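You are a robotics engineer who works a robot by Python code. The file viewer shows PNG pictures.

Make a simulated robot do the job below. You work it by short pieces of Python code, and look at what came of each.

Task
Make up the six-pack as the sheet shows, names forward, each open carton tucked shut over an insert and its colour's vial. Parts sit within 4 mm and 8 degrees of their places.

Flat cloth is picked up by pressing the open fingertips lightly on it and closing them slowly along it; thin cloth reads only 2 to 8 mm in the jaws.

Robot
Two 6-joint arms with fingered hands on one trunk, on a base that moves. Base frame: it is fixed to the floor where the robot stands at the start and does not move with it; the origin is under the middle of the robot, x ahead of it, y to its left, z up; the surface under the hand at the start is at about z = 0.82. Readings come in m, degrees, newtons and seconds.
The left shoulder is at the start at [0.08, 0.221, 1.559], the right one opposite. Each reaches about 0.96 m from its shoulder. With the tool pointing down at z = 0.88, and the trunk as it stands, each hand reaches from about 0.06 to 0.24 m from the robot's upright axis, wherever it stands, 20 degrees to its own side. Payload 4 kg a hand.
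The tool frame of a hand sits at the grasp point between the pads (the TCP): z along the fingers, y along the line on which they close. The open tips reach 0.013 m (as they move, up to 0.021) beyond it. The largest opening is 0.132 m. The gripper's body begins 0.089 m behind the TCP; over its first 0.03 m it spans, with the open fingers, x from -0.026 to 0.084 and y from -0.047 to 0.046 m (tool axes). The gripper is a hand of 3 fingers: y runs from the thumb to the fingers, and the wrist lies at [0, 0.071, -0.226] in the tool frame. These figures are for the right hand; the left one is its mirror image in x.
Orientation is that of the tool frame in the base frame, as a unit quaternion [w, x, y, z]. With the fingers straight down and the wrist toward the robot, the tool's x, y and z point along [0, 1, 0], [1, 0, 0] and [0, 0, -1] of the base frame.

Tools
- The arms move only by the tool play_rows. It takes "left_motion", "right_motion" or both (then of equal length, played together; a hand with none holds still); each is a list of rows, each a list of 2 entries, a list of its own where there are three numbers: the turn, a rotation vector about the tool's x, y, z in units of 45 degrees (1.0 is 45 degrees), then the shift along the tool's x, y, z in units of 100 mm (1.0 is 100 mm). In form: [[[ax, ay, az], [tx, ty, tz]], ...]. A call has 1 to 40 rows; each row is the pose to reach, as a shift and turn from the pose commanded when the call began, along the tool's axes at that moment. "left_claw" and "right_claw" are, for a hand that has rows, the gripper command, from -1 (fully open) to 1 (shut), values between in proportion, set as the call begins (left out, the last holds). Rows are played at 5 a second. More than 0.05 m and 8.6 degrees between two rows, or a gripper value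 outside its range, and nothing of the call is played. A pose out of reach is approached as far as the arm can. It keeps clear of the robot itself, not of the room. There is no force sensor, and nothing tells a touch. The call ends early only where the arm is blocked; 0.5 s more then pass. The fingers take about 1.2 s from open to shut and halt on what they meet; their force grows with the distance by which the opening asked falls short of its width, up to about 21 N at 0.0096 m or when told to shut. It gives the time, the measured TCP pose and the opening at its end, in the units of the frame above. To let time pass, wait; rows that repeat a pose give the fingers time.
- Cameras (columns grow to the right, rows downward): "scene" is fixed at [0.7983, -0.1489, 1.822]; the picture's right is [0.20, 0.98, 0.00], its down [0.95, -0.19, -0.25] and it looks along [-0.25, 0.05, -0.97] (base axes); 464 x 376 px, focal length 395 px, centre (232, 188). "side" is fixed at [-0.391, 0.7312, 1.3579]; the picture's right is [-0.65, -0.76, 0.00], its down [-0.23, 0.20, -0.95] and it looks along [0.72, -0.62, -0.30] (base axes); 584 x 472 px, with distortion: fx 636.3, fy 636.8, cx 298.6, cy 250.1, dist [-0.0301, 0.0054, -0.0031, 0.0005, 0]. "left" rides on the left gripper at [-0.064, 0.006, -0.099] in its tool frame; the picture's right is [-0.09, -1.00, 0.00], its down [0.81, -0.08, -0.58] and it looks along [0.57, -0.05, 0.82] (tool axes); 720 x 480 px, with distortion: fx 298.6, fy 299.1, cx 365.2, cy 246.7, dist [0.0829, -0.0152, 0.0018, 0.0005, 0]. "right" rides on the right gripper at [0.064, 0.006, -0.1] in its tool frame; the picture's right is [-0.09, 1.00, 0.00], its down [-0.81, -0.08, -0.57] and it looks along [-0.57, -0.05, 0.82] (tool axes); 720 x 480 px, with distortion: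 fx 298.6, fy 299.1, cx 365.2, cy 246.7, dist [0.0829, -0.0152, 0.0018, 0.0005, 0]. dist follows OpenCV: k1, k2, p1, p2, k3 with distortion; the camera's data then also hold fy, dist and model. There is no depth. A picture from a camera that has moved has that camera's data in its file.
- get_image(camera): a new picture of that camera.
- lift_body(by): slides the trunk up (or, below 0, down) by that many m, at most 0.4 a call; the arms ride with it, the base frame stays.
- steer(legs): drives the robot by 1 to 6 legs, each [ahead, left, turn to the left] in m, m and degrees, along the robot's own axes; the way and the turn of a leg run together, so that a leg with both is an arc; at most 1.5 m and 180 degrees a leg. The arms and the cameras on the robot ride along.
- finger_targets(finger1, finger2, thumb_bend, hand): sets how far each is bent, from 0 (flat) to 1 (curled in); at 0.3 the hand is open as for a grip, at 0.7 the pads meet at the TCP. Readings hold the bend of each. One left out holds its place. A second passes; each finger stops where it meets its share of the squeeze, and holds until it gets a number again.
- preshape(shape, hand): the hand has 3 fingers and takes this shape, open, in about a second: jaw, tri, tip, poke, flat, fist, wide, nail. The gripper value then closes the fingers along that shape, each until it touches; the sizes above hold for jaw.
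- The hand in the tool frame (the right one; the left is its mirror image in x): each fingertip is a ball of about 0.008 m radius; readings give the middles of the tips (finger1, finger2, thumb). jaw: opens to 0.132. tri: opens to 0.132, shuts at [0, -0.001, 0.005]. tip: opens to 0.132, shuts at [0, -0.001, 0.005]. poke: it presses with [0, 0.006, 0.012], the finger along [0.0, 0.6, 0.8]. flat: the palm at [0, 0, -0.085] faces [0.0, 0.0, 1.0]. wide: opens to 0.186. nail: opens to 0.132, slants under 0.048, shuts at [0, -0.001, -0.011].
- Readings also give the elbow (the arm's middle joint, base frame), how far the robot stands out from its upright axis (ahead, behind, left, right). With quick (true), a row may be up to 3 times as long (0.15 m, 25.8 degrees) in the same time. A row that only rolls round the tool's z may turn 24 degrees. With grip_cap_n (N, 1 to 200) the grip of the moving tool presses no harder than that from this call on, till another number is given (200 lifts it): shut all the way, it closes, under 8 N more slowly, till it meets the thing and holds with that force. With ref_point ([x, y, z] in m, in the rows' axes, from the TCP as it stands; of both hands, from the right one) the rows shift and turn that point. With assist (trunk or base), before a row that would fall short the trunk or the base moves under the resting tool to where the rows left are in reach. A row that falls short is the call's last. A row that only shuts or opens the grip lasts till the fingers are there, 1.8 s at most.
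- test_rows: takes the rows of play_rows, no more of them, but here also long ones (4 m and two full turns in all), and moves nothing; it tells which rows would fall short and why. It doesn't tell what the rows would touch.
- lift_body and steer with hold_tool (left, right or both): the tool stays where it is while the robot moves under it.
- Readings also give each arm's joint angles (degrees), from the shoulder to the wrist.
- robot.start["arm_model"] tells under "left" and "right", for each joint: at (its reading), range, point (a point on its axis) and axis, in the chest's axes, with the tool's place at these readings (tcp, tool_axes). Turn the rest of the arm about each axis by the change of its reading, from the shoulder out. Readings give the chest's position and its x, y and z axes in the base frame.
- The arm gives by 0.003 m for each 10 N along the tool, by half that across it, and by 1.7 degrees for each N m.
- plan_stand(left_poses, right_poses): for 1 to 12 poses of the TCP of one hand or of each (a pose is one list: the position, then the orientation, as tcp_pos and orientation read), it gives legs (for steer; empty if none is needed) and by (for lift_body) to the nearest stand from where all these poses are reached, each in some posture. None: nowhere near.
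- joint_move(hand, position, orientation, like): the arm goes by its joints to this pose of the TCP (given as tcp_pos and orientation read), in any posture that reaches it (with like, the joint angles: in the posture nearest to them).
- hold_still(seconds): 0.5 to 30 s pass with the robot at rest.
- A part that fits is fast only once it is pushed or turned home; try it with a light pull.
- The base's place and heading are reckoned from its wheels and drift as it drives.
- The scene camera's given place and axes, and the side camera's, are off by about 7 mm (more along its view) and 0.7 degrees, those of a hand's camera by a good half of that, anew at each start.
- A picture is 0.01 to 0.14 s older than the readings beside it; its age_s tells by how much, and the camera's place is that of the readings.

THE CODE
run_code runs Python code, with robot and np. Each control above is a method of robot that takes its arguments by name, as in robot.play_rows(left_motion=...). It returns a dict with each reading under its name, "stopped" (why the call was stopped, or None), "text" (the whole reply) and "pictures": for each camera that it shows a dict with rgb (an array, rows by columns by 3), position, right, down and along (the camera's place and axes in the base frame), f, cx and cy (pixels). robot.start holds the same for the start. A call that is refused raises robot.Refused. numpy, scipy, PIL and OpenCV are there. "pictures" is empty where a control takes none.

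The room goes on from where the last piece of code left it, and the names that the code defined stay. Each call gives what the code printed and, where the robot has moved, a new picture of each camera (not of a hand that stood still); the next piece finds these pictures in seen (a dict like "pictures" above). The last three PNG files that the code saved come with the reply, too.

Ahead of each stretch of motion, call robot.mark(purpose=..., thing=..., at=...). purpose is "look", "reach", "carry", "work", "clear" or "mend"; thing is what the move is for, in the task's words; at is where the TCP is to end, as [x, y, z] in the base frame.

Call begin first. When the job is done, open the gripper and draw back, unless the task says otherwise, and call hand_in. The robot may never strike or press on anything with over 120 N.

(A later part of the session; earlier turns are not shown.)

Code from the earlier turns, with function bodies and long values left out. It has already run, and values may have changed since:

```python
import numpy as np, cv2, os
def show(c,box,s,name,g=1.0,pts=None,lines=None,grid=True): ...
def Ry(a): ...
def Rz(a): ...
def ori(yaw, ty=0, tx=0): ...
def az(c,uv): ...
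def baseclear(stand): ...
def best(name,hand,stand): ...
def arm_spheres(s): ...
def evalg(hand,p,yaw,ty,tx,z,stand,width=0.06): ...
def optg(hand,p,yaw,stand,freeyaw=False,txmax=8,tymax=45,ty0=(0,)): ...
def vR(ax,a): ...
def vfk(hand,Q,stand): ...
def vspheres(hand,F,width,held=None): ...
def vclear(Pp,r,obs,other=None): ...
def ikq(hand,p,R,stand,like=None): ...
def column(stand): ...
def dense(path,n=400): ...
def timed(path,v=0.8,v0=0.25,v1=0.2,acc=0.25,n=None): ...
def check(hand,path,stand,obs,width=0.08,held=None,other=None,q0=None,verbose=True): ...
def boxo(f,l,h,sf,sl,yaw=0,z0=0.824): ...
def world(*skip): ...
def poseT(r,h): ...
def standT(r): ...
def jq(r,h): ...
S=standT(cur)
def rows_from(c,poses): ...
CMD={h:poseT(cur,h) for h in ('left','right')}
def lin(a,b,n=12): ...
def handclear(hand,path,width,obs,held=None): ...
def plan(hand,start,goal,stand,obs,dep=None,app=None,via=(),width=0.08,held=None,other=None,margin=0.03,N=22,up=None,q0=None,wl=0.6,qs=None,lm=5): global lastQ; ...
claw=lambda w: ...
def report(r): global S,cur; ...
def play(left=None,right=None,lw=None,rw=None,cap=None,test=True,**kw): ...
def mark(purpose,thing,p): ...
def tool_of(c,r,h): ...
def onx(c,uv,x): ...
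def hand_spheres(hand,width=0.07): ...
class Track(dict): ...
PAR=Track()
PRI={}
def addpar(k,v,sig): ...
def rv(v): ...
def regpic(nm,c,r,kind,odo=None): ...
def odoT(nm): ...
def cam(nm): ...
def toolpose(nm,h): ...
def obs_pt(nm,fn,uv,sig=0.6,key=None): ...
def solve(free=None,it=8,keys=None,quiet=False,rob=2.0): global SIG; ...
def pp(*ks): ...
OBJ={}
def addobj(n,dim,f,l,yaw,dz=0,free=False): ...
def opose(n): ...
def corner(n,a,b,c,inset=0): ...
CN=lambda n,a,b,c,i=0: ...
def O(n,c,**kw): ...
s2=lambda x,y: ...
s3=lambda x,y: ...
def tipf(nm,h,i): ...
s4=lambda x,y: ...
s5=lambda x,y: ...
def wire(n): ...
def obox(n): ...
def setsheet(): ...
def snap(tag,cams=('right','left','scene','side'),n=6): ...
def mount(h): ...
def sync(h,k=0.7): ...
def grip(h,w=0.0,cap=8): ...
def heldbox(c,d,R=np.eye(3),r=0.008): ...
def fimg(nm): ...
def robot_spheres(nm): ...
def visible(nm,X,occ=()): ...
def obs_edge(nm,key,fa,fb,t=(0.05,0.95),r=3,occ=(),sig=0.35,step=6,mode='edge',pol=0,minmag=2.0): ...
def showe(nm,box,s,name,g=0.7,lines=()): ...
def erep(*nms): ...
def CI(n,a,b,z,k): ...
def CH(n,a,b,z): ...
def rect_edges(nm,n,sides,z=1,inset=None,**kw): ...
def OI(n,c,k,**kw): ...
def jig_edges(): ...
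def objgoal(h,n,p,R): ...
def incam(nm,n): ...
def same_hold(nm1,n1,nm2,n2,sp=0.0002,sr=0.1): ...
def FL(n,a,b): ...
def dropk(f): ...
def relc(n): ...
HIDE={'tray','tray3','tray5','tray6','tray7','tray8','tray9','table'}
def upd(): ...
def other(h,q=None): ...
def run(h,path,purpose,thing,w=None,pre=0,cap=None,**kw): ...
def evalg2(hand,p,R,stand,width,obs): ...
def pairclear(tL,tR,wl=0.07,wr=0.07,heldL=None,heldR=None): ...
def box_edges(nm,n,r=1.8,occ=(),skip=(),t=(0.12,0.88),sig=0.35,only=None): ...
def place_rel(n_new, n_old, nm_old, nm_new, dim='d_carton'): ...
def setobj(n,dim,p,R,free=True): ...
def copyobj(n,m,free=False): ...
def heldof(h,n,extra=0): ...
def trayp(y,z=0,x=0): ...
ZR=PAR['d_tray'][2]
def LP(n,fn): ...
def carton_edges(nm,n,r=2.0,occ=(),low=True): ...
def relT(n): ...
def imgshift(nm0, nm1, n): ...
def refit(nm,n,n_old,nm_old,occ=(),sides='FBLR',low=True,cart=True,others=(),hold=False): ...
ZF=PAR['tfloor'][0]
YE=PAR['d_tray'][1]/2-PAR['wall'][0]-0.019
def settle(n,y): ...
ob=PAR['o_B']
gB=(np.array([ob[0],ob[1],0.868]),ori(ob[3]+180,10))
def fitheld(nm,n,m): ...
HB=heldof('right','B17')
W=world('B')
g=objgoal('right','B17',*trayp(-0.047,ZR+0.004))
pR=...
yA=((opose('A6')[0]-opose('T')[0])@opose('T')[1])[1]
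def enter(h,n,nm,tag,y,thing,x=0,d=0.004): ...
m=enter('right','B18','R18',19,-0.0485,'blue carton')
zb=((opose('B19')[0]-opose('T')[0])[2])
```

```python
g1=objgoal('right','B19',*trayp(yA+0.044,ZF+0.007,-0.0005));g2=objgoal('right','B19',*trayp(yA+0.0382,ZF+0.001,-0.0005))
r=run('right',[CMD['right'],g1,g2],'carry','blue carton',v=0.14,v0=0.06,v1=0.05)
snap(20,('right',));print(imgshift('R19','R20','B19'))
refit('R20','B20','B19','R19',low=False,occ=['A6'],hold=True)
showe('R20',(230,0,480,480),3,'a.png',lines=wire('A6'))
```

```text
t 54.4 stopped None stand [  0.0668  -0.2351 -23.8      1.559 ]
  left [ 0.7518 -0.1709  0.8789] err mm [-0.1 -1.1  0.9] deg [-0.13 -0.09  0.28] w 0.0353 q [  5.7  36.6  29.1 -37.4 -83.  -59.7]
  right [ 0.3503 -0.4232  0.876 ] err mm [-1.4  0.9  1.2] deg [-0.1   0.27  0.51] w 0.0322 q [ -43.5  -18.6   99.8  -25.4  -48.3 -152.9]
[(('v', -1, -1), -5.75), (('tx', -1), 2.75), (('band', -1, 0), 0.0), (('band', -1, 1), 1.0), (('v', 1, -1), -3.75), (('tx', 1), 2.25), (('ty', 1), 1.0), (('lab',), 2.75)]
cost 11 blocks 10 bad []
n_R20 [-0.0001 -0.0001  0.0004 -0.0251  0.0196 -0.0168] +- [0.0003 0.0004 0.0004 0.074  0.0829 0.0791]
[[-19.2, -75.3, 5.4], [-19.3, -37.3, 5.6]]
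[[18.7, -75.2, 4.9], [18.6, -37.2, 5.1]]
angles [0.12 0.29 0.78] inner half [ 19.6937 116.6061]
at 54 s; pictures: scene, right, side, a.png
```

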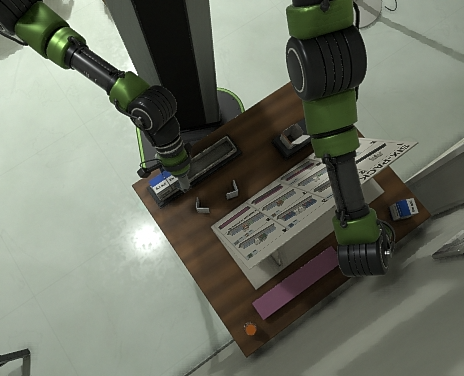

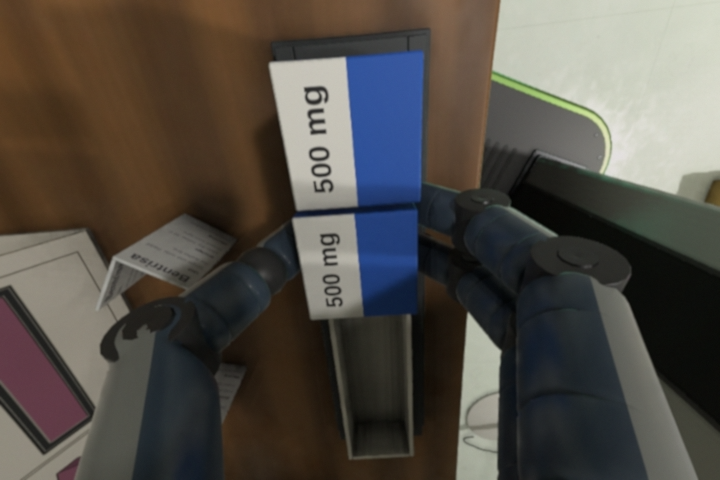

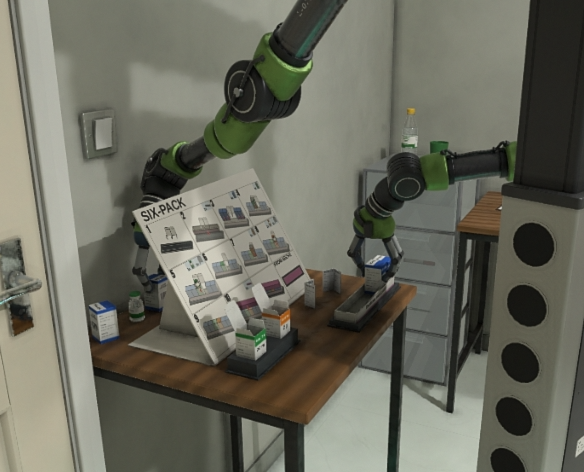

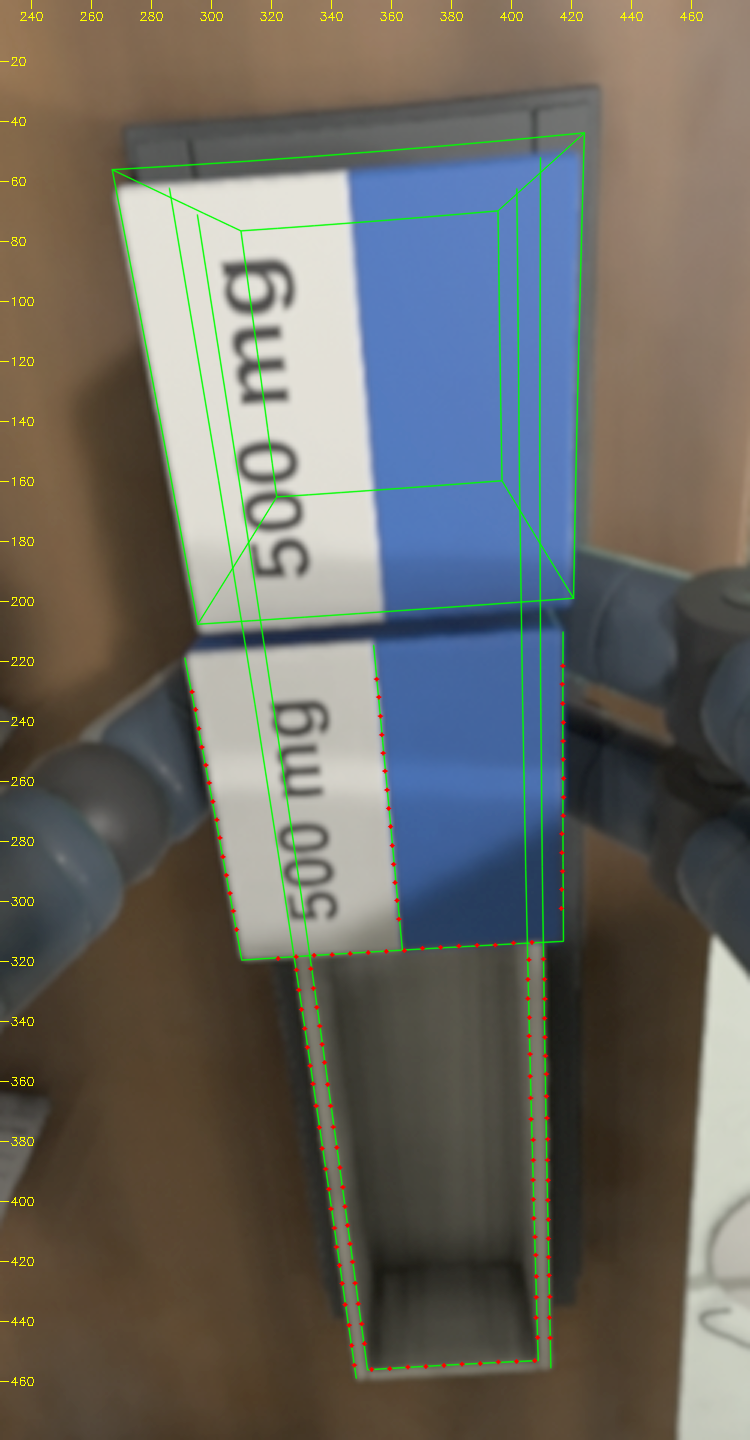

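```python
for rr_ in (7,3,1.5): carton_edges('R20','A6',r=rr_,occ=['B20'],low=False);solve(free=['o_A6','o_B20','n_R20'],keys=lambda k:k[0]!='hold',quiet=rr_>2)
obs_edge('R20',('B20','ty',-1),CN('B20',0.1,-1,1),CN('B20',0.9,-1,1),r=3,pol=0)
solve(free=['o_A6','o_B20','n_R20'],keys=lambda k:k[0]!='hold');erep('R20')
relT('A6');relT('B20');pp('n_R20')
print('top gap',(corner('B20',0,-1,1)-corner('A6',0,1,1))*1000)
```

```text
cost 59 blocks 19 bad []
cost 61 blocks 20 bad []
('R20', ('B20', 'tx', -1)) 14 0.01 0.32; ('R20', ('B20', 'tx', 1)) 14 -0.11 0.20; ('R20', ('B20', 'ty', 1)) 15 -0.06 0.18; ('R20', ('B20', 'lab')) 14 0.11 0.08; ('R20', ('T', 'F', 1, None)) 20 -0.32 0.17; ('R20', ('T', 'B', 1, None)) 21 0.20 0.11; ('R20', ('T', 'F', 1, 'wall')) 20 -0.14 0.20; ('R20', ('T', 'B', 1, 'wall')) 20 0.16 0.11; ('R20', ('T', 'L', 1, 'wall')) 10 0.12 0.07; ('R20', ('A6', 'tx', -1)) 20 -0.25 0.11; ('R20', ('A6', 'ty', -1)) 20 -0.18 0.08; ('R20', ('A6', 'tx', 1)) 20 0.08 0.09; ('R20', ('A6', 'ty', 1)) 16 0.20 0.29; ('R20', ('A6', 'lab')) 20 0.23 0.07; ('R20', ('B20', 'ty', -1)) 8 0.04 0.03; 
[[-19.8, -116.1, 3.1], [-19.7, -78.2, 3.1]]
[[18.1, -116.2, 3.1], [18.2, -78.3, 3.1]]
angles [-0.15 -0.   -0.02] inner half [ 19.6937 116.6061]
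[[-19.3, -75.1, 5.4], [-19.3, -37.2, 6.4]]
[[18.6, -75.1, 5.0], [18.6, -37.2, 5.9]]
angles [-0.    1.49  0.68] inner half [ 19.6937 116.6061]
n_R20 [ 0.     -0.0009 -0.0004  0.0057  0.0518 -0.0631] +- [0.0001 0.0001 0.0001 0.0419 0.0703 0.0641]
top gap [1.2807 1.3479 2.0808]
at 54 s; pictures: none, as the robot has not moved
```

```python
p0,Rc=CMD['right'];mark('carry','blue carton',p0+[0,-0.0014,-0.0018])
r=play(right=[(p0+[0,-0.001,-0.0008],Rc),(p0+[0,-0.0014,-0.0018],Rc)])
settle('B5',-0.0588);upd()
snap(21,('left',));place_rel('C21','C12','L12','L21')
for rr_ in (3,1.5): carton_edges('L21','C21',r=rr_);solve(free=['o_C21'],quiet=rr_>2)
pp('o_C21');sync('left',0.8)
stR=(CMD['right'][0]+[0,-0.012,0.075],CMD['right'][1]);qR=ikq('right',*stR,S);print(qR)
HC=heldof('left','C21');W=world('C')
g=objgoal('left','C21',*trayp(0.0905,ZR+0.005));print(g[0],ikq('left',*g,S))
via=[(np.array([0.77,-0.19,1.0]),ori(-95,12)),(np.array([0.68,-0.2,1.19]),ori(-90,35)),(np.array([0.5,-0.25,1.1]),ori(-40,0,-25)),(np.array([0.38,-0.27,0.98]),ori(20,0,0))]
for v in via:
    try: print(ikq('left',*v,S).round(0),v[1][:,2])
    except Exception as e: print(e)
```

```text
t 55.1 stopped None stand [  0.0668  -0.2351 -23.8      1.559 ]
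  left [ 0.7518 -0.1709  0.8789] err mm [-0.1 -1.1  0.9] deg [-0.13 -0.09  0.28] w 0.0353 q [  5.7  36.6  29.1 -37.4 -83.  -59.7]
  right [ 0.3512 -0.4254  0.8738] err mm [-0.4  0.2  0.8] deg [-0.1   0.27  0.51] w 0.0322 q [ -43.2  -18.5   99.2  -25.4  -47.7 -153. ]
cost 6 blocks 8 bad []
o_C21 [   0.7521   -0.1685    0.0007 -178.6523   -2.6717   -0.237 ] +- [0.0001 0.0002 0.0002 0.2438 0.1647 0.1291]
[ -39.9188  -21.7853  113.8984  -20.1141  -57.4761 -161.6644]
[ 0.3535 -0.2762  0.9157] [-26.2648 -28.3278 113.5188  27.5957 -58.9764 130.4354]
[  2.  22.  73. -41. -96. -73.] [ 0.2071 -0.0181 -0.9781]
[  -9.    7.  121.  -57. -112.  -75.] [ 0.5736  0.     -0.8192]
[ -10.   -8.  130.   -2. -137.   -8.] [ 0.3237 -0.2717 -0.9063]
[ -16.  -16.  115.   38. -116.   72.] [ 0.  0. -1.]
at 55 s; pictures: scene, side
```

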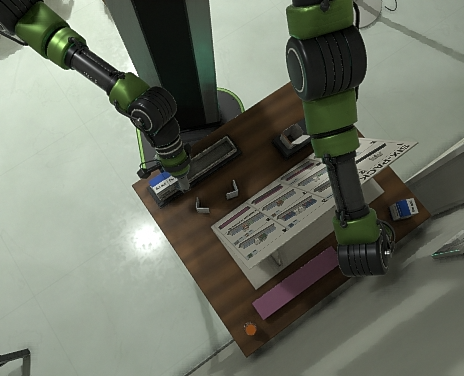

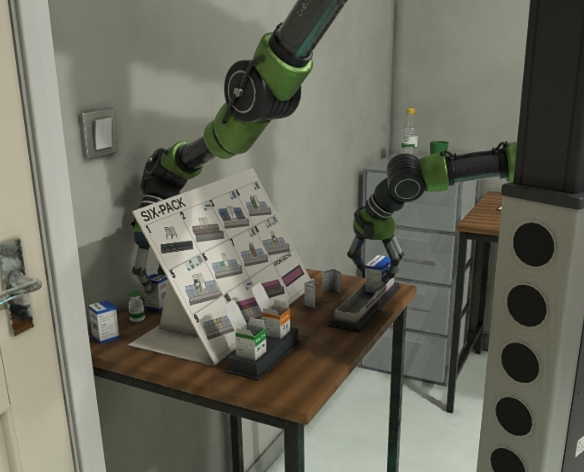

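```python
def tab(path,k=2): print(np.array([np.r_[x[0],x[1][:,2],np.degrees(np.arctan2(x[1][1,1],x[1][0,1]))] for x in path])[::k].round(3))
via=[(np.array([0.77,-0.19,1.0]),ori(-95,12)),(np.array([0.70,-0.22,1.19]),ori(-90,40)),(np.array([0.52,-0.33,1.08]),ori(-40,15,-40)),(np.array([0.40,-0.29,0.98]),ori(20,0,-10))]
stR=(CMD['right'][0]+[-0.01,-0.05,0.09],CMD['right'][1]@Ry(3));qR=ikq('right',*stR,S);print(qR)
pL=plan('left',CMD['left'],g,S,W,dep=[0,0,0.04],app=[0,0,0.015],width=0.038,held=HC,other=other('left',qR),margin=0.024,N=36,via=via,lm=4)
check('left',pL,S,W,0.038,HC,other('left',qR));tab(pL)
```

```text
[ -34.2271  -24.3779  117.7884  -18.7665  -57.3897 -169.0332]
left len 25.2 qmin [ -26.  -29.   29.  -37. -111.  -67.] qmax [  6.  37. 137.  28. -59. 131.] near {'sheet': (0.017, 6, 7), 'wall': (0.018, 5, 6), 'switch': (0.023, 7, 6), 'table': (-0.001, 0, 27), 'gv': (0.009, 0, 23), 'lid': (0.019, 0, 35), 'jig': (0.023, 59, 25), 'T': (0.003, 59, 27)}
[[  0.752  -0.171   0.879   0.001  -0.002  -1.    -88.662]
 [  0.752  -0.171   0.919   0.001  -0.002  -1.    -88.662]
 [  0.759  -0.183   0.954   0.087  -0.047  -0.995 -85.043]
 [  0.768  -0.199   1.006   0.165  -0.114  -0.98  -79.755]
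 [  0.754  -0.203   1.047   0.281  -0.192  -0.94  -74.734]
 [  0.735  -0.202   1.079   0.421  -0.256  -0.87  -70.223]
 [  0.712  -0.2     1.109   0.553  -0.291  -0.781 -65.498]
 [  0.683  -0.199   1.136   0.66   -0.292  -0.692 -59.118]
 [  0.65   -0.2     1.155   0.739  -0.261  -0.621 -49.934]
 [  0.617  -0.201   1.162   0.786  -0.203  -0.584 -36.9  ]
 [  0.588  -0.205   1.148   0.792  -0.124  -0.597 -20.514]
 [  0.562  -0.21    1.126   0.765  -0.039  -0.643  -4.09 ]
 [  0.537  -0.216   1.103   0.708   0.041  -0.705  10.49 ]
 [  0.512  -0.223   1.08    0.629   0.108  -0.77   23.294]
 [  0.487  -0.231   1.056   0.532   0.155  -0.832  34.944]
 [  0.461  -0.239   1.032   0.425   0.181  -0.887  45.958]
 [  0.434  -0.248   1.008   0.311   0.182  -0.933  56.687]
 [  0.407  -0.258   0.985   0.199   0.16   -0.967  67.306]
 [  0.381  -0.267   0.962   0.097   0.117  -0.988  77.631]
 [  0.36   -0.274   0.94    0.017   0.066  -0.998  86.431]
 [  0.353  -0.276   0.923  -0.005   0.049  -0.999  89.08 ]]
at 55 s; pictures: none, as the robot has not moved
```

```python
stR=(CMD['right'][0]+[-0.005,-0.03,0.085],CMD['right'][1]@Ry(3))
pR=[CMD['right'],(CMD['right'][0]+[0,0,0.035],CMD['right'][1]),stR];check('right',pR,S,world(),0.064)
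tR=[CMD['right']]*2+timed(pR,v=0.5);tL=timed(pL,v=0.85,v0=0.15,v1=0.1,acc=0.1);print(len(tL),pairclear(tL,tR,0.038,0.064,HC).min())
mark('carry','blue carton',g[0])
if len(tL)>40: tL=timed(pL,v=0.9,v0=0.15,v1=0.1,acc=0.12,n=40)
r=play(left=tL,right=tR,rw=0.064);HIDE.add('C');upd()
snap(22)
place_rel('C22','C21','L21','L22')
show(cam('L22'),(200,0,600,400),3.5,'a.png',0.7,lines=wire('C22')+[(l,(255,0,0)) for l in wire('T')[1:2]])
show(cam('R22'),(220,0,520,480),3,'b.png',0.7,lines=wire('C22')+[(l,(255,0,0)) for l in wire('T')[1:2]])
```

```text
right len 1.9 qmin [ -43.  -23.   99.  -25.  -59. -164.] qmax [ -39.  -19.  116.  -22.  -48. -153.] near {'i2': (0.018, 0, 23), 'jig': (0.026, 0, 19), 'T': (0.013, 0, 19), 'A6': (0.012, 9, 14), 'B5': (0.012, 9, 14)}
39 0.057
t 64.1 stopped None stand [  0.0668  -0.2351 -23.8      1.5582]
  left [ 0.3523 -0.2775  0.916 ] err mm [-1.2 -1.3  0.3] deg [-0.13  0.1  -0.25] w 0.0354 q [-25.8 -27.7 113.2  28.1 -59.1 129.8]
  right [ 0.3436 -0.4539  0.9588] err mm [-3.1  1.6  0.8] deg [-0.13  0.03 -0.03] w 0.0641 q [ -39.6  -22.2  115.9  -22.1  -59.1 -163.4]
at 64 s; pictures: scene, right, left, side, a.png, b.png
```

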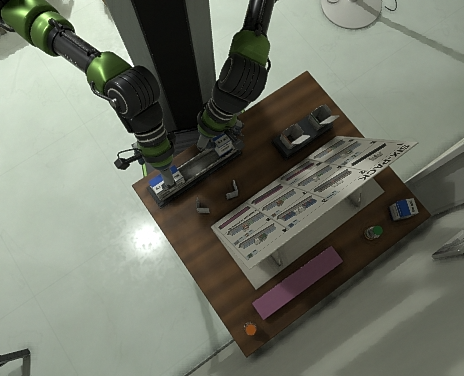

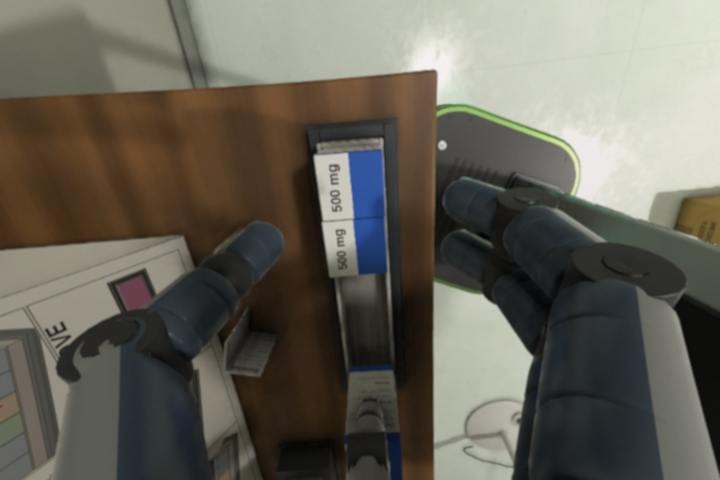

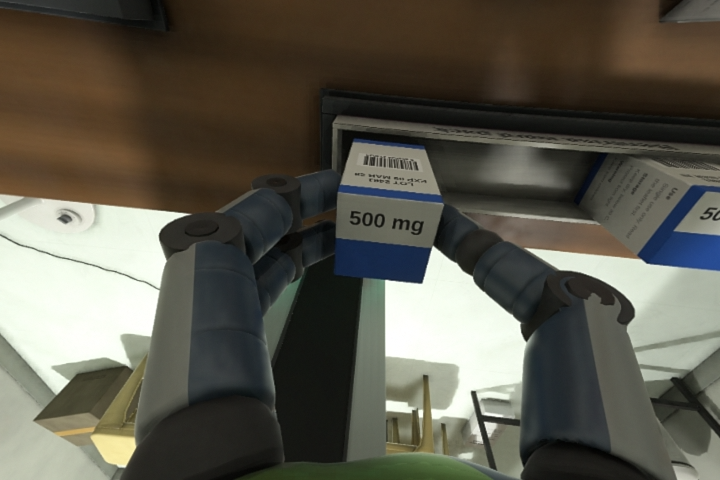

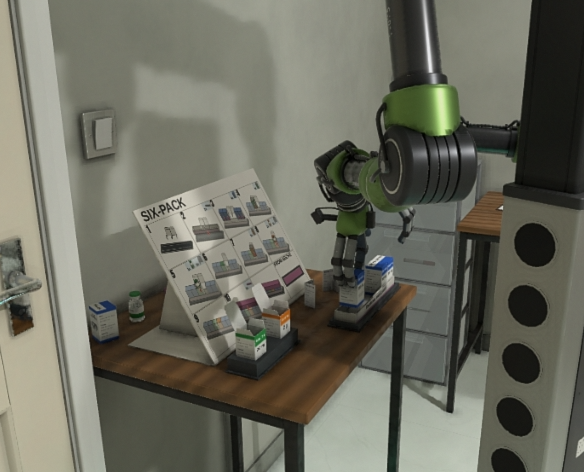

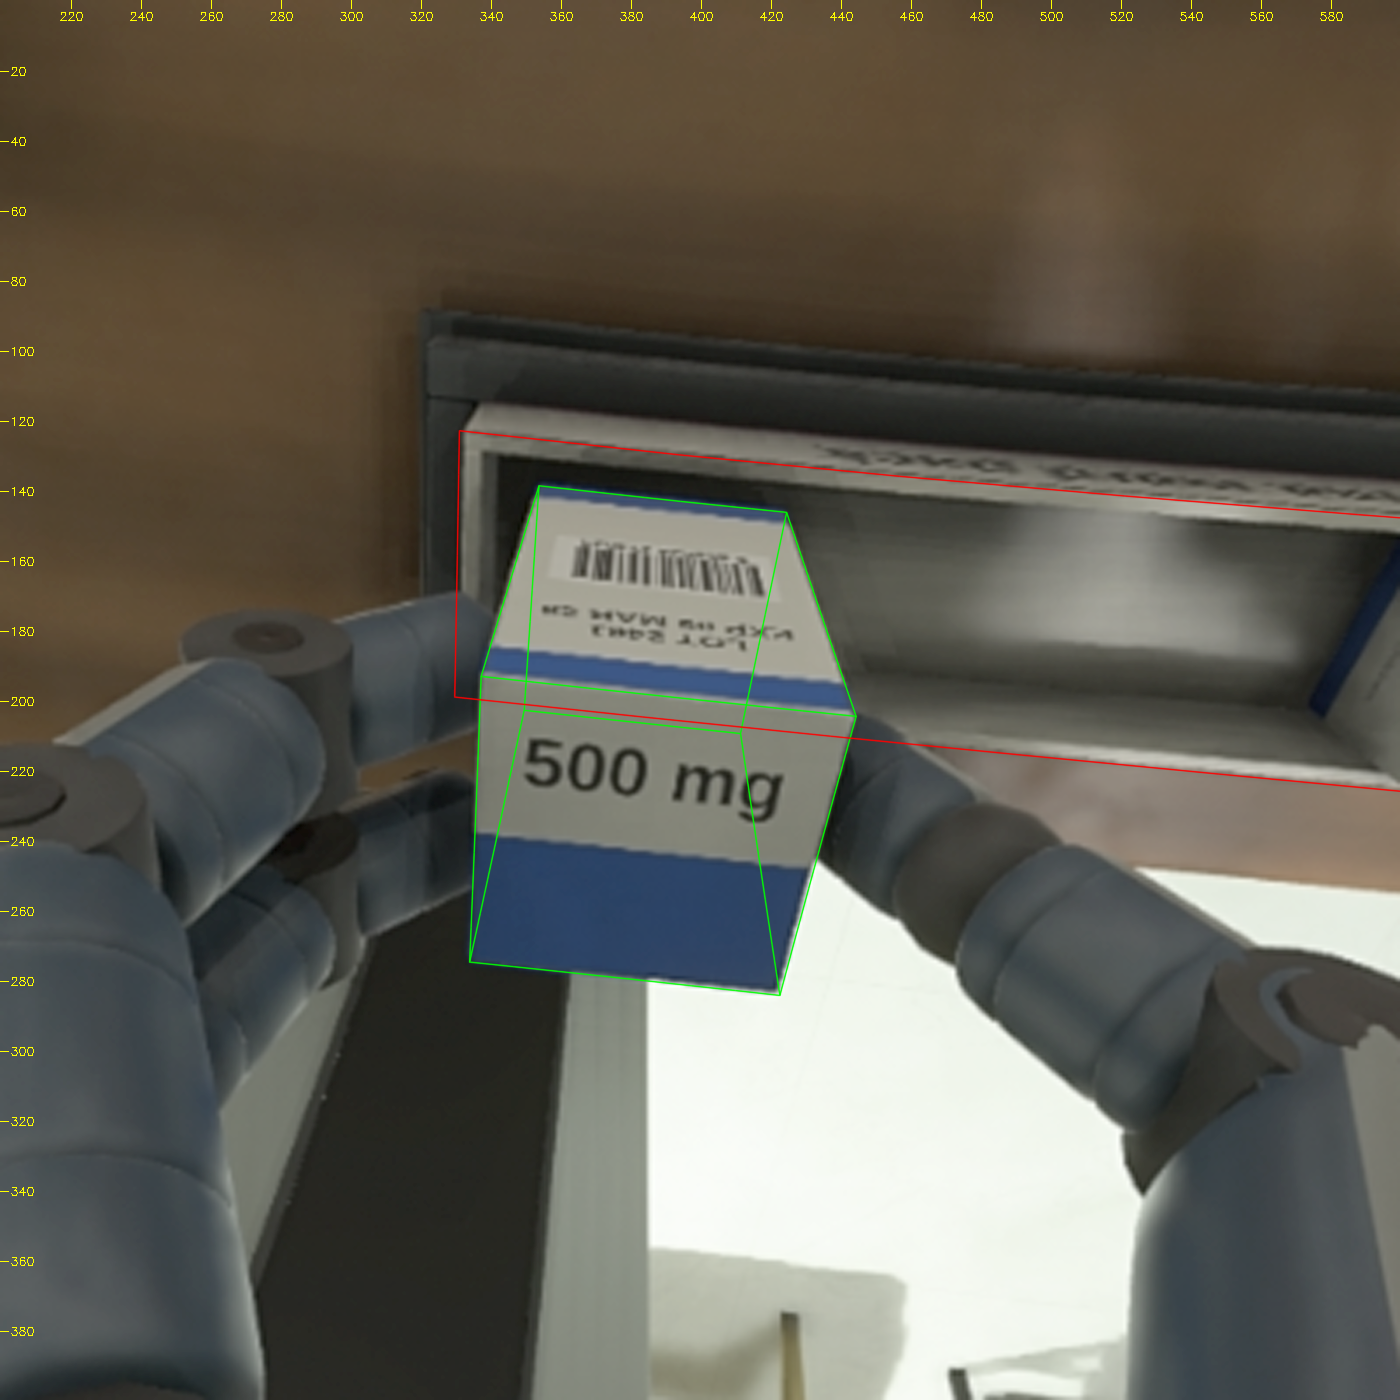

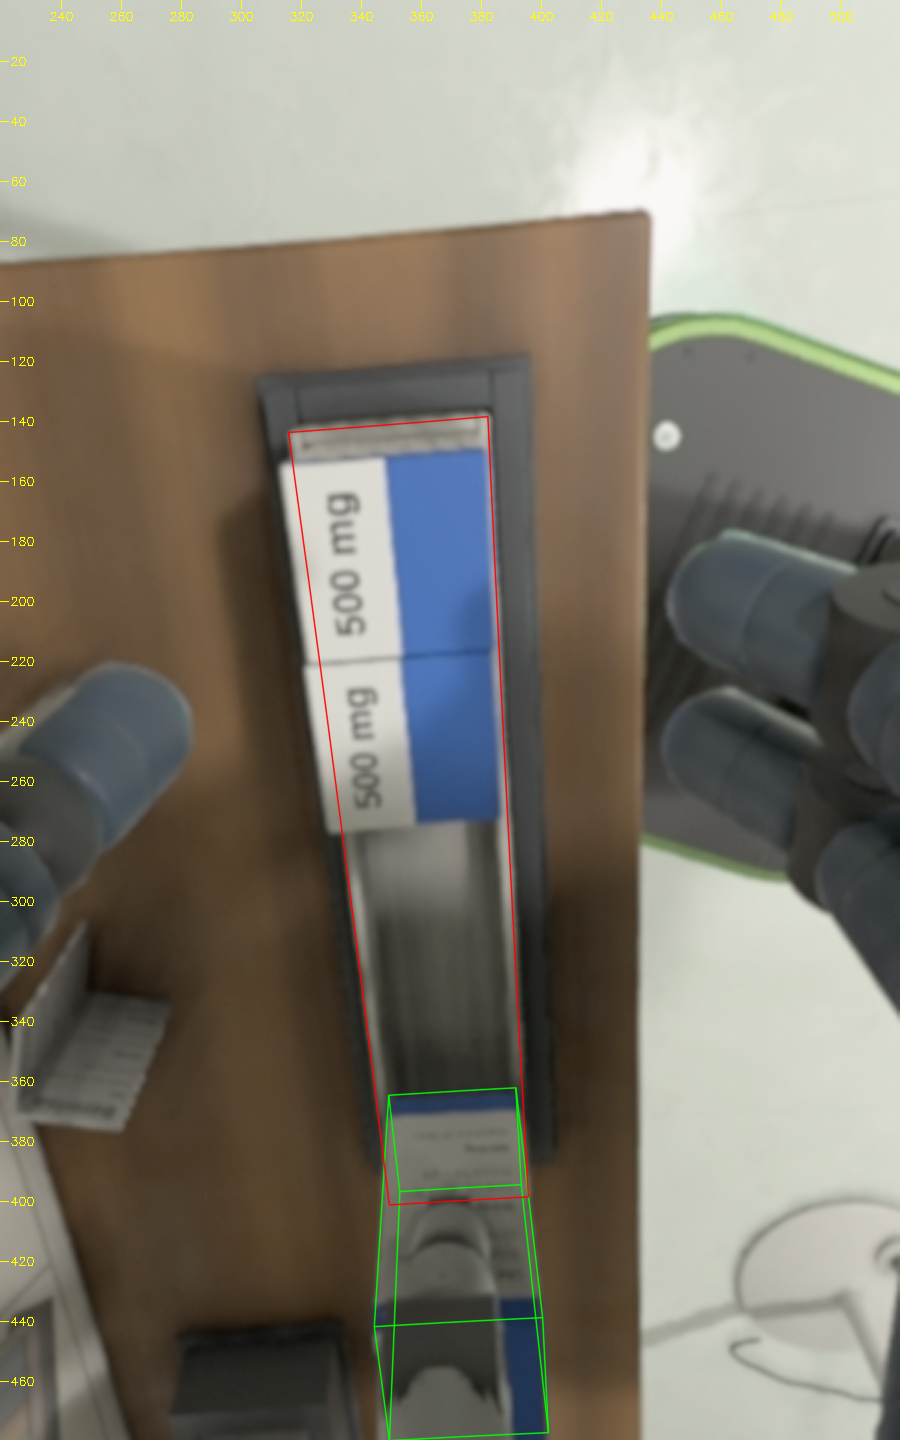

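```python
def tray_edges(nm,occ,r,sides='FBLR',outer='FB'):
    rect_edges(nm,'T',outer,r=r,occ=occ,t=(0.02,0.98));rect_edges(nm,'T',sides,inset='wall',r=r,occ=occ,t=(0.02,0.98))
for it,rr_ in enumerate((3,1.5)):
    carton_edges('L22','C22',r=rr_);carton_edges('R22','C22',r=rr_)
    tray_edges('L22',['C22','B5','A6'],rr_,'BL','L');rect_edges('L22','T','F',r=rr_,occ=['C22','B5','A6'])
    tray_edges('R22',['C22','B5','A6'],rr_,'FB')
    for o in ('A6','B5'): carton_edges('R22',o,r=rr_,occ=['T'],low=False)
    carton_edges('L22','B5',r=rr_,occ=['A6'],low=False);rect_edges('L22','jig','B',r=rr_,occ=['T']);rect_edges('R22','jig','R',r=rr_,occ=['T'])
    dropk(lambda k:k[0]=='R20' and k[1][0]=='A6' or k[0]=='R18' and k[1][0]=='A6')
    solve(free=['o_C22','n_L22','n_R22','o_A6','o_B5']+(['c_left','o_T','n_L11','n_L12','n_L21','o_C','o_D','o_C12','o_C21','n_L0','n_L2','gvtop'] if it else []),it=4,quiet=not it)
pp('n_L22','n_R22','c_left','o_T','o_D','gvtop');relT('C22');relT('B5');relT('A6');erep('L22','R22')
showe('L22',(300,80,720,300),3.5,'a.png');showe('R22',(320,270,430,460),7,'b.png')
```

```text
cost 305 blocks 178 bad [(('L11', 'D', (-1, 1, 0)), array([-2.3, -1.7])), (('R11', 'T', (-1, 1, 1)), array([-1.8, -2.5])), (('L12', ('C12', 'v', 1, 1)), 4.3), (('R22', ('B5', 'v', -1, -1)), array([-4.6, -2.8, -0.8])), (('R22', ('B5', 'band', -1, 1)), 3.2)]
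n_L22 [-0.0004  0.     -0.0004  0.1172  0.0541 -0.0426] +- [0.0003 0.0003 0.0003 0.0787 0.0781 0.0689]
n_R22 [ 0.0002 -0.0006  0.0007  0.0514  0.1209  0.0868] +- [0.0003 0.0003 0.0002 0.0694 0.0688 0.0661]
c_left [-0.0068  0.0045 -0.0073  0.0561  0.343   0.1365] +- [0.0004 0.0004 0.0003 0.0825 0.0839 0.0571]
o_T [ 0.3516 -0.3661  0.0053 -0.8999  0.0492  0.0696] +- [0.0001 0.     0.0001 0.0246 0.0515 0.1294]
o_D [ 0.7528 -0.0081  0.     66.1237  0.      0.    ] +- [0.0002 0.0002 0.     0.32   0.     0.    ]
gvtop [ 0.7522 -0.1028  0.8785] +- [0.0006 0.0007 0.0012]
[[-20.5, 69.4, 34.6], [-20.2, 107.3, 34.6]]
[[17.4, 69.1, 34.5], [17.7, 107.1, 34.5]]
angles [-0.38 -0.    0.18] inner half [ 19.6937 116.6061]
[[-19.3, -78.3, 3.2], [-18.8, -40.3, 3.2]]
[[18.6, -78.7, 3.2], [19.1, -40.8, 3.2]]
angles [-0.68 -0.05 -0.07] inner half [ 19.6937 116.6061]
[[-19.7, -116.3, 3.2], [-20.0, -78.4, 3.2]]
[[18.2, -116.0, 3.3], [17.9, -78.0, 3.2]]
angles [ 0.52 -0.05 -0.07] inner half [ 19.6937 116.6061]
('L22', ('C22', 'tx', -1)) 12 -0.08 0.21; ('L22', ('C22', 'ty', -1)) 11 -0.18 0.10; ('L22', ('C22', 'v', 1, -1)) 11 0.12 0.04; ('L22', ('C22', 'v', 1, 1)) 11 -0.12 0.10; ('L22', ('C22', 'ty', 1)) 11 0.14 0.21; ('L22', ('C22', 'bandb', 0)) 10 0.12 0.05; ('L22', ('C22', 'bandb', 1)) 14 0.08 0.13; ('L22', ('C22', 'lab')) 13 -0.18 0.07; ('R22', ('C22', 'v', -1, -1)) 14 -0.53 0.20; ('R22', ('C22', 'tx', -1)) 5 0.33 0.02; ('R22', ('C22', 'band', -1, 0)) 6 0.02 0.08; ('R22', ('C22', 'v', 1, -1)) 14 0.39 0.20; ('L22', ('T', 'L', 1, None)) 7 -0.01 0.11; ('L22', ('T', 'B', 1, 'wall')) 50 0.44 0.37; ('L22', ('T', 'L', 1, 'wall')) 7 0.01 0.12; ('L22', ('T', 'F', 1, None)) 17 0.04 0.17; ('R22', ('T', 'F', 1, None)) 23 -0.38 0.38; ('R22', ('T', 'B', 1, None)) 15 0.09 0.07; ('R22', ('T', 'F', 1, 'wall'))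 13 0.10 0.17; ('R22', ('T', 'B', 1, 'wall')) 14 -0.32 0.18; ('R22', ('A6', 'tx', -1)) 9 -1.11 0.12; ('R22', ('A6', 'band', -1, 1)) 9 0.14 0.54; ('R22', ('A6', 'v', 1, -1)) 3 0.30 0.40; ('R22', ('A6', 'tx', 1)) 9 0.35 0.11; ('R22', ('A6', 'ty', 1)) 9 -0.27 0.09; ('R22', ('A6', 'lab')) 9 0.21 0.15; ('R22', ('B5', 'v', -1, -1)) 3 -0.96 0.55; ('R22', ('B5', 'tx', -1)) 8 0.75 0.30; ('R22', ('B5', 'band', -1, 1)) 6 -1.58 0.27; ('R22', ('B5', 'tx', 1)) 8 0.12 0.25; ('R22', ('B5', 'ty', 1)) 8 0.66 0.43; ('R22', ('B5', 'lab')) 8 -0.13 0.29; ('L22', ('B5', 'v', -1, 1)) 10 -0.40 0.91; ('L22', ('B5', 'tx', -1)) 11 0.18 0.31; ('L22', ('B5', 'v', 1, -1)) 7 0.54 0.60; ('L22', ('B5', 'bandb', 1)) 4 -0.14 0.17; ('L22', ('B5', 'lab')) 6 -0.19 0.14; ('L22', ('jig', 'B', 1, None)) 56 -0.11 0.32; ('R22', ('jig', 'R', 1, None)) 13 -0.00 0.28;
at 64 s; pictures: a.png, b.png
```

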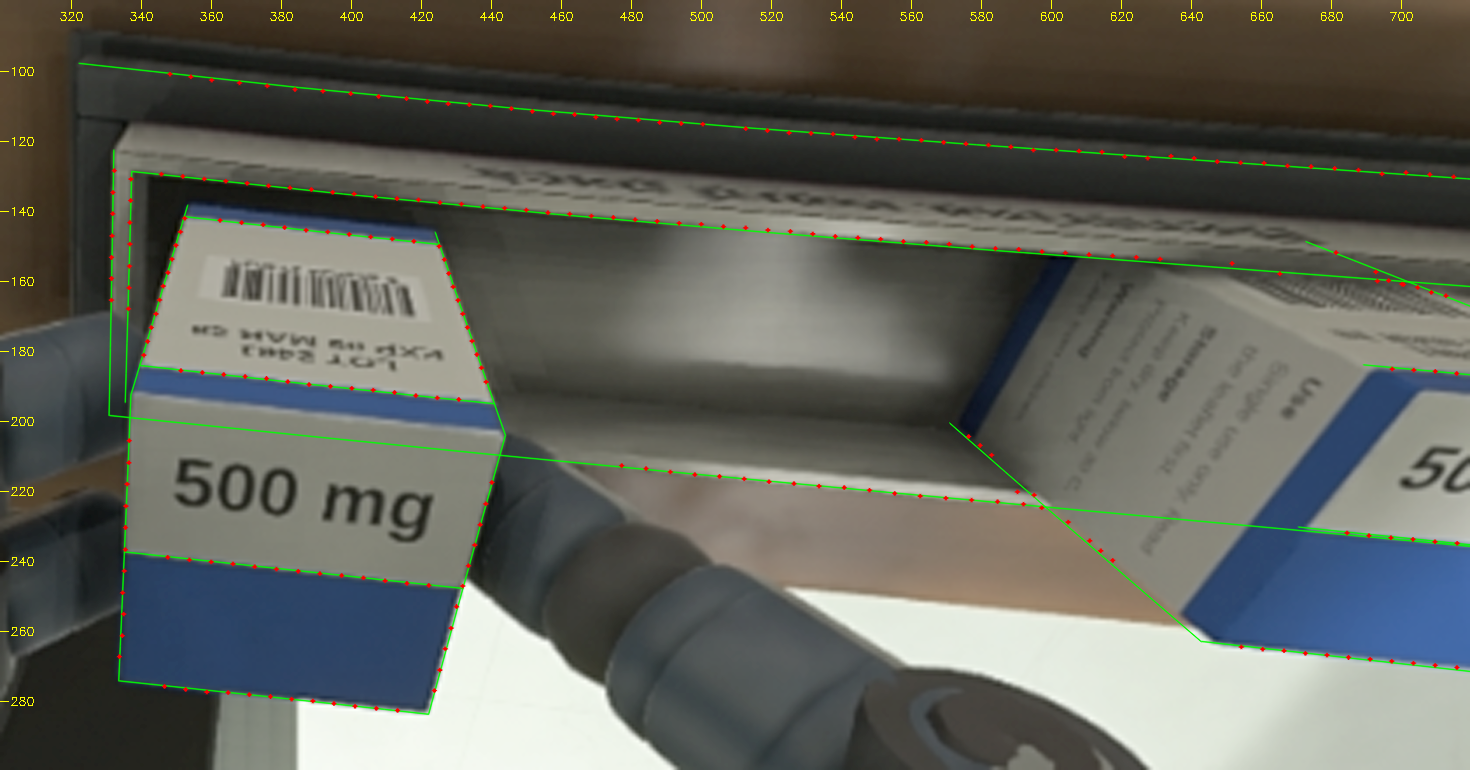

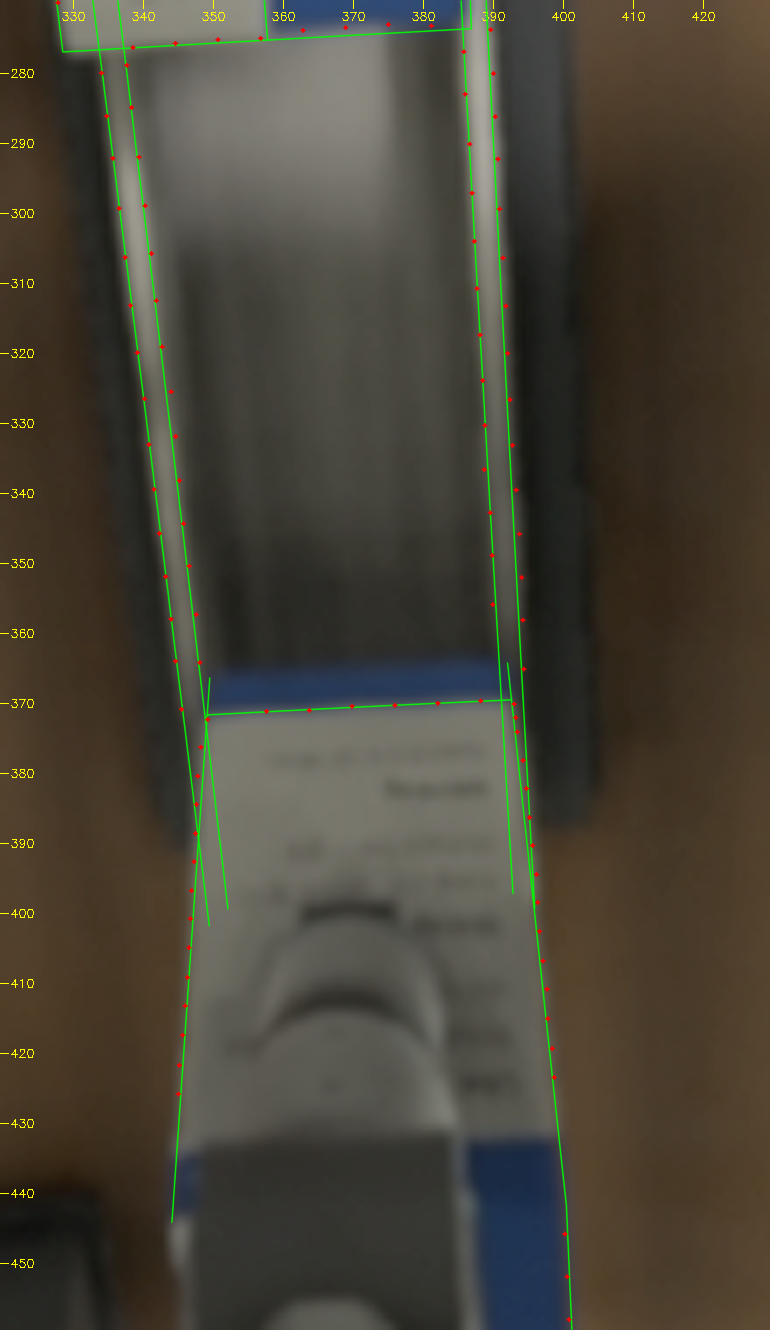

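```python
dropk(lambda k:k[0] in('R22','L22') and k[1][0] in('A6','B5'))
def refit2(tag,n,n_old,nm_old,occ,cams=('L','R'),low=True,rs=(3,1.5)):
    nm=nm_old[0]+str(tag);place_rel(n,n_old,nm_old,nm,OBJ[n_old])
    for it,rr_ in enumerate(rs):
        for cn in cams:
            m=cn+str(tag);carton_edges(m,n,r=rr_,occ=list(occ)+([] if low else ['T']),low=low)
            tray_edges(m,[n]+list(occ),rr_)
        solve(free=['o_'+n]+['n_'+cn+str(tag) for cn in cams],it=4,quiet=it<len(rs)-1)
    relT(n)
def offs(n):
    p,R=opose('T');return (opose(n)[0]-p)@R
g1=objgoal('left','C22',*trayp(0.0905,ZR+0.0025));mark('carry','blue carton',g1[0]-[0,-0.006,0.025])
r=play(left=lin(CMD['left'],g1,3)[1:]);snap(23,('left','right'));refit2(23,'C23','C22','L22',['B5','A6'])
if abs(offs('C23')[0])<0.0009:
    g2=objgoal('left','C23',*trayp(0.0905,ZR-0.004));g1=objgoal('left','C23',*trayp(0.0905,offs('C23')[2]-0.001))
    r=play(left=[g1]+lin(g1,g2,3)[1:]);snap(24,('left','right'));print(imgshift('L23','L24','C23'));refit2(24,'C24','C23','L23',['B5','A6'])
```

```text
t 64.9 stopped None stand [  0.0668  -0.2351 -23.8      1.5582]
  left [ 0.3558 -0.2752  0.9112] err mm [ 1.2 -1.3  0.3] deg [-0.05  0.44  0.07] w 0.0354 q [-24.9 -27.7 112.3  28.5 -58.5 129. ]
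  right [ 0.3436 -0.4539  0.9588] err mm [-3.1  1.6  0.8] deg [-0.13  0.03 -0.03] w 0.0641 q [ -39.6  -22.2  115.9  -22.1  -59.1 -163.4]
cost 62 blocks 22 bad []
[[-18.2, 71.7, 29.3], [-18.3, 109.6, 29.1]]
[[19.7, 71.8, 29.1], [19.6, 109.8, 29.0]]
angles [ 0.21 -0.2   0.21] inner half [ 19.6937 116.6061]
t 65.8 stopped None stand [  0.0668  -0.2351 -23.8      1.5582]
  left [ 0.3532 -0.2753  0.9062] err mm [-0.4 -1.1  1.2] deg [-0.03 -0.13  0.03] w 0.0354 q [-26.2 -27.9 111.7  27.6 -56.7 129.8]
  right [ 0.3436 -0.4539  0.9588] err mm [-3.1  1.6  0.8] deg [-0.13  0.03 -0.03] w 0.0641 q [ -39.6  -22.2  115.9  -22.1  -59.1 -163.4]
[(('tx', -1), 0.0), (('ty', -1), 0.0), (('v', 1, -1), 0.0), (('v', 1, 1), 0.0), (('ty', 1), 0.0), (('bandb', 0), 0.0), (('bandb', 1), 0.0), (('lab',), 0.0)]
cost 81 blocks 21 bad [(('L24', ('T', 'F', 1, None)), array([3.7, 2.7]))]
[[-18.5, 71.9, 21.9], [-18.5, 109.8, 22.1]]
[[19.4, 71.8, 22.4], [19.4, 109.8, 22.6]]
angles [-0.07  0.28 -0.71] inner half [ 19.6937 116.6061]
at 66 s; pictures: scene, left, side
```

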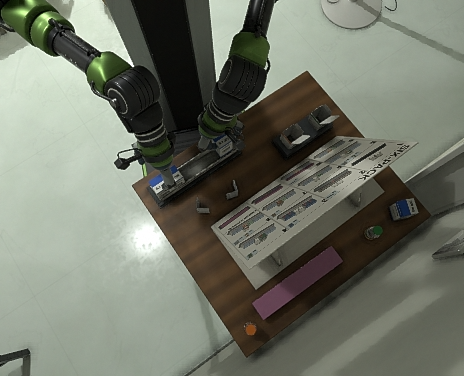

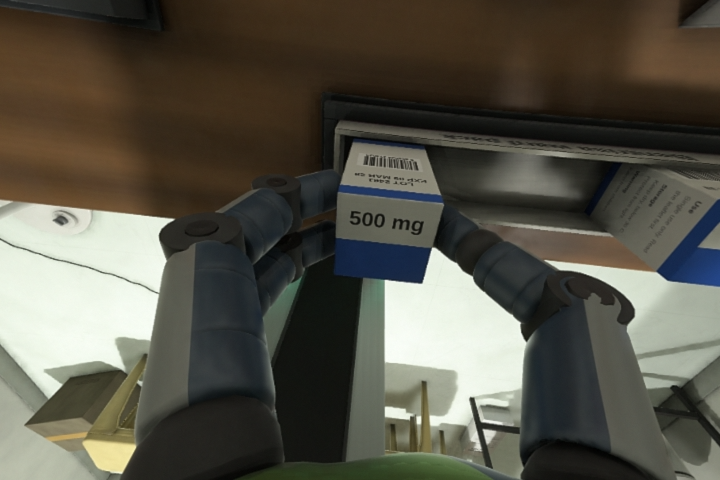

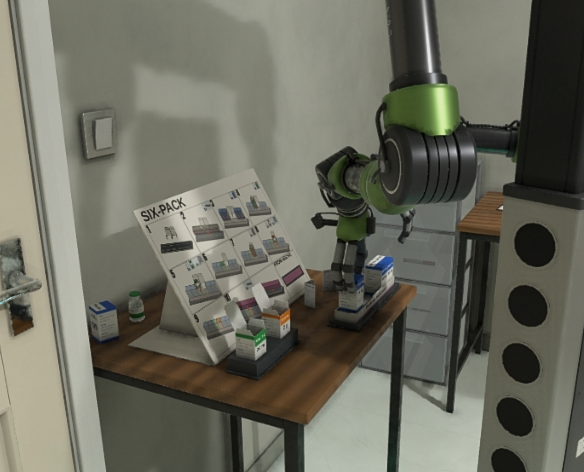

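```python
g1=objgoal('left','C24',*trayp(0.094,ZF+0.008));g2=objgoal('left','C24',*trayp(YE,ZF+0.0005))
r=run('left',[CMD['left'],g1,g2],'carry','blue carton',v=0.14,v0=0.06,v1=0.05)
snap(25,('left','right'));print(imgshift('L24','L25','C24'));refit2(25,'C25','C24','L24',['B5','A6'],low=False)
od=PAR['o_D'];ob_={k:v for k,v in world('D').items() if k!='table'}
for z in (0.878,0.882):
  for ty in (-10,-8,-6):
    for tx in (-5,0,5): print(z,ty,tx,evalg2('left',np.array([od[0],od[1],z]),ori(od[3]-180,ty,tx),S,0.06,ob_))
```

```text
t 66.9 stopped None stand [  0.0668  -0.2351 -23.8      1.5582]
  left [ 0.3525 -0.2679  0.8867] err mm [-1.4 -0.8  0.5] deg [ 0.1  -0.04  0.08] w 0.0354 q [-23.6 -27.8 108.2  30.4 -55.4 125.2]
  right [ 0.3435 -0.454   0.9588] err mm [-3.1  1.5  0.8] deg [-0.13  0.03 -0.03] w 0.0641 q [ -39.6  -22.2  115.9  -22.1  -59.1 -163.4]
[(('tx', -1), -0.25), (('ty', -1), -0.5), (('v', 1, -1), -0.5), (('v', 1, 1), -0.5), (('ty', 1), 0.25), (('bandb', 0), -0.25), (('bandb', 1), 0.0), (('lab',), 0.0)]
cost 60 blocks 18 bad []
[[-18.8, 78.3, 3.1], [-18.9, 116.3, 2.9]]
[[19.1, 78.4, 2.9], [19.0, 116.4, 2.7]]
angles [ 0.11 -0.31  0.34] inner half [ 19.6937 116.6061]
0.878 -10 -5 (np.float64(0.006621815593777936), {'sheet': (0.028, 28), 'wall': (0.007, 6), 'switch': (0.007, 25), 'frame': (0.017, 21), 'gv': (0.025, 13)}, array([  23.,   31.,   38.,  -39.,  -69., -102.]))
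0.878 -10 0 (np.float64(0.01112428256396979), {'sheet': (0.018, 28), 'wall': (0.011, 6), 'switch': (0.014, 25), 'frame': (0.021, 21), 'gv': (0.021, 13)}, array([ 21.,  30.,  40., -44., -69., -99.]))
0.878 -10 5 (np.float64(0.007506728924163417), {'sheet': (0.008, 28), 'wall': (0.016, 4), 'switch': (0.024, 25), 'frame': (0.026, 23), 'gv': (0.019, 13)}, array([ 19.,  28.,  41., -49., -70., -96.]))
0.878 -8 -5 (np.float64(0.010475876610188107), {'sheet': (0.022, 28), 'wall': (0.01, 6), 'switch': (0.012, 25), 'frame': (0.016, 21), 'gv': (0.025, 13)}, array([  24.,   29.,   43.,  -38.,  -68., -103.]))
0.878 -8 0 (np.float64(0.01224631270201703), {'sheet': (0.012, 28), 'wall': (0.015, 6), 'switch': (0.018, 25), 'frame': (0.021, 21), 'gv': (0.022, 13)}, array([ 22.,  28.,  44., -43., -69., -99.]))
0.878 -8 5 (np.float64(0.0019633306898348274), {'sheet': (0.002, 28), 'wall': (0.019, 4), 'switch': (0.028, 25), 'frame': (0.025, 21), 'gv': (0.019, 13)}, array([ 20.,  26.,  45., -48., -69., -96.]))
0.878 -6 -5 (np.float64(0.01438293302229331), {'sheet': (0.016, 28), 'wall': (0.014, 6), 'switch': (0.019, 25), 'frame': (0.016, 21), 'gv': (0.026, 13)}, array([  24.,   27.,   46.,  -37.,  -68., -103.]))
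0.878 -6 0 (np.float64(0.006949085130448764), {'sheet': (0.007, 28), 'wall': (0.019, 6), 'switch': (0.024, 25), 'frame': (0.02, 21), 'gv': (0.022, 13)}, array([  22.,   26.,   48.,  -42.,  -68., -100.]))
0.878 -6 5 (np.float64(-0.0027914947603288817), {'sheet': (-0.003, 28), 'wall': (0.023, 4), 'switch': (0.034, 25), 'frame': (0.024, 21), 'gv': (0.019, 13)}, array([ 20.,  25.,  48., -48., -68., -96.]))
0.882 -10 -5 (np.float64(0.004276842030639022), {'sheet': (0.03, 28), 'wall': (0.007, 6), 'switch': (0.004, 25), 'frame': (0.017, 21), 'gv': (0.027, 13)}, array([  23.,   31.,   40.,  -38.,  -70., -103.]))
0.882 -10 0 (np.float64(0.010830782914671017), {'sheet': (0.02, 28), 'wall': (0.011, 6), 'switch': (0.011, 25), 'frame': (0.021, 21), 'gv': (0.023, 13)}, array([  21.,   29.,   42.,  -43.,  -70., -100.]))
0.882 -10 5 (np.float64(0.009184386016511531), {'sheet': (0.009, 28), 'wall': (0.016, 4), 'switch': (0.021, 25), 'frame': (0.026, 23), 'gv': (0.02, 13)}, array([ 19.,  28.,  43., -49., -70., -97.]))
0.882 -8 -5 (np.float64(0.010007589316887756), {'sheet': (0.024, 28), 'wall': (0.01, 6), 'switch': (0.01, 25), 'frame': (0.016, 21), 'gv': (0.027, 13)}, array([  24.,   29.,   44.,  -37.,  -69., -104.]))
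0.882 -8 0 (np.float64(0.014170845778499475), {'sheet': (0.014, 28), 'wall': (0.015, 6), 'switch': (0.016, 25), 'frame': (0.021, 21), 'gv': (0.024, 13)}, array([  22.,   27.,   46.,  -43.,  -69., -100.]))
0.882 -8 5 (np.float64(0.003993155387058411), {'sheet': (0.004, 28), 'wall': (0.019, 4), 'switch': (0.026, 25), 'frame': (0.025, 21), 'gv': (0.021, 13)}, array([ 20.,  26.,  46., -48., -70., -97.]))
0.882 -6 -5 (np.float64(0.014382933022293199), {'sheet': (0.018, 28), 'wall': (0.014, 6), 'switch': (0.017, 25), 'frame': (0.016, 21), 'gv': (0.028, 13)}, array([  24.,   27.,   48.,  -37.,  -68., -104.]))
0.882 -6 0 (np.float64(0.009179221044168781), {'sheet': (0.009, 28), 'wall': (0.019, 6), 'switch': (0.021, 25), 'frame': (0.02, 21), 'gv': (0.024, 13)}, array([  22.,   25.,   49.,  -42.,  -69., -100.]))
0.882 -6 5 (np.float64(-0.0004381792435378881), {'sheet': (-0.0, 28), 'wall': (0.023, 4), 'switch': (0.032, 25), 'frame': (0.024, 21), 'gv': (0.021, 13)}, array([ 20.,  24.,  50., -47., -69., -96.]))
at 67 s; pictures: scene, left, side
```

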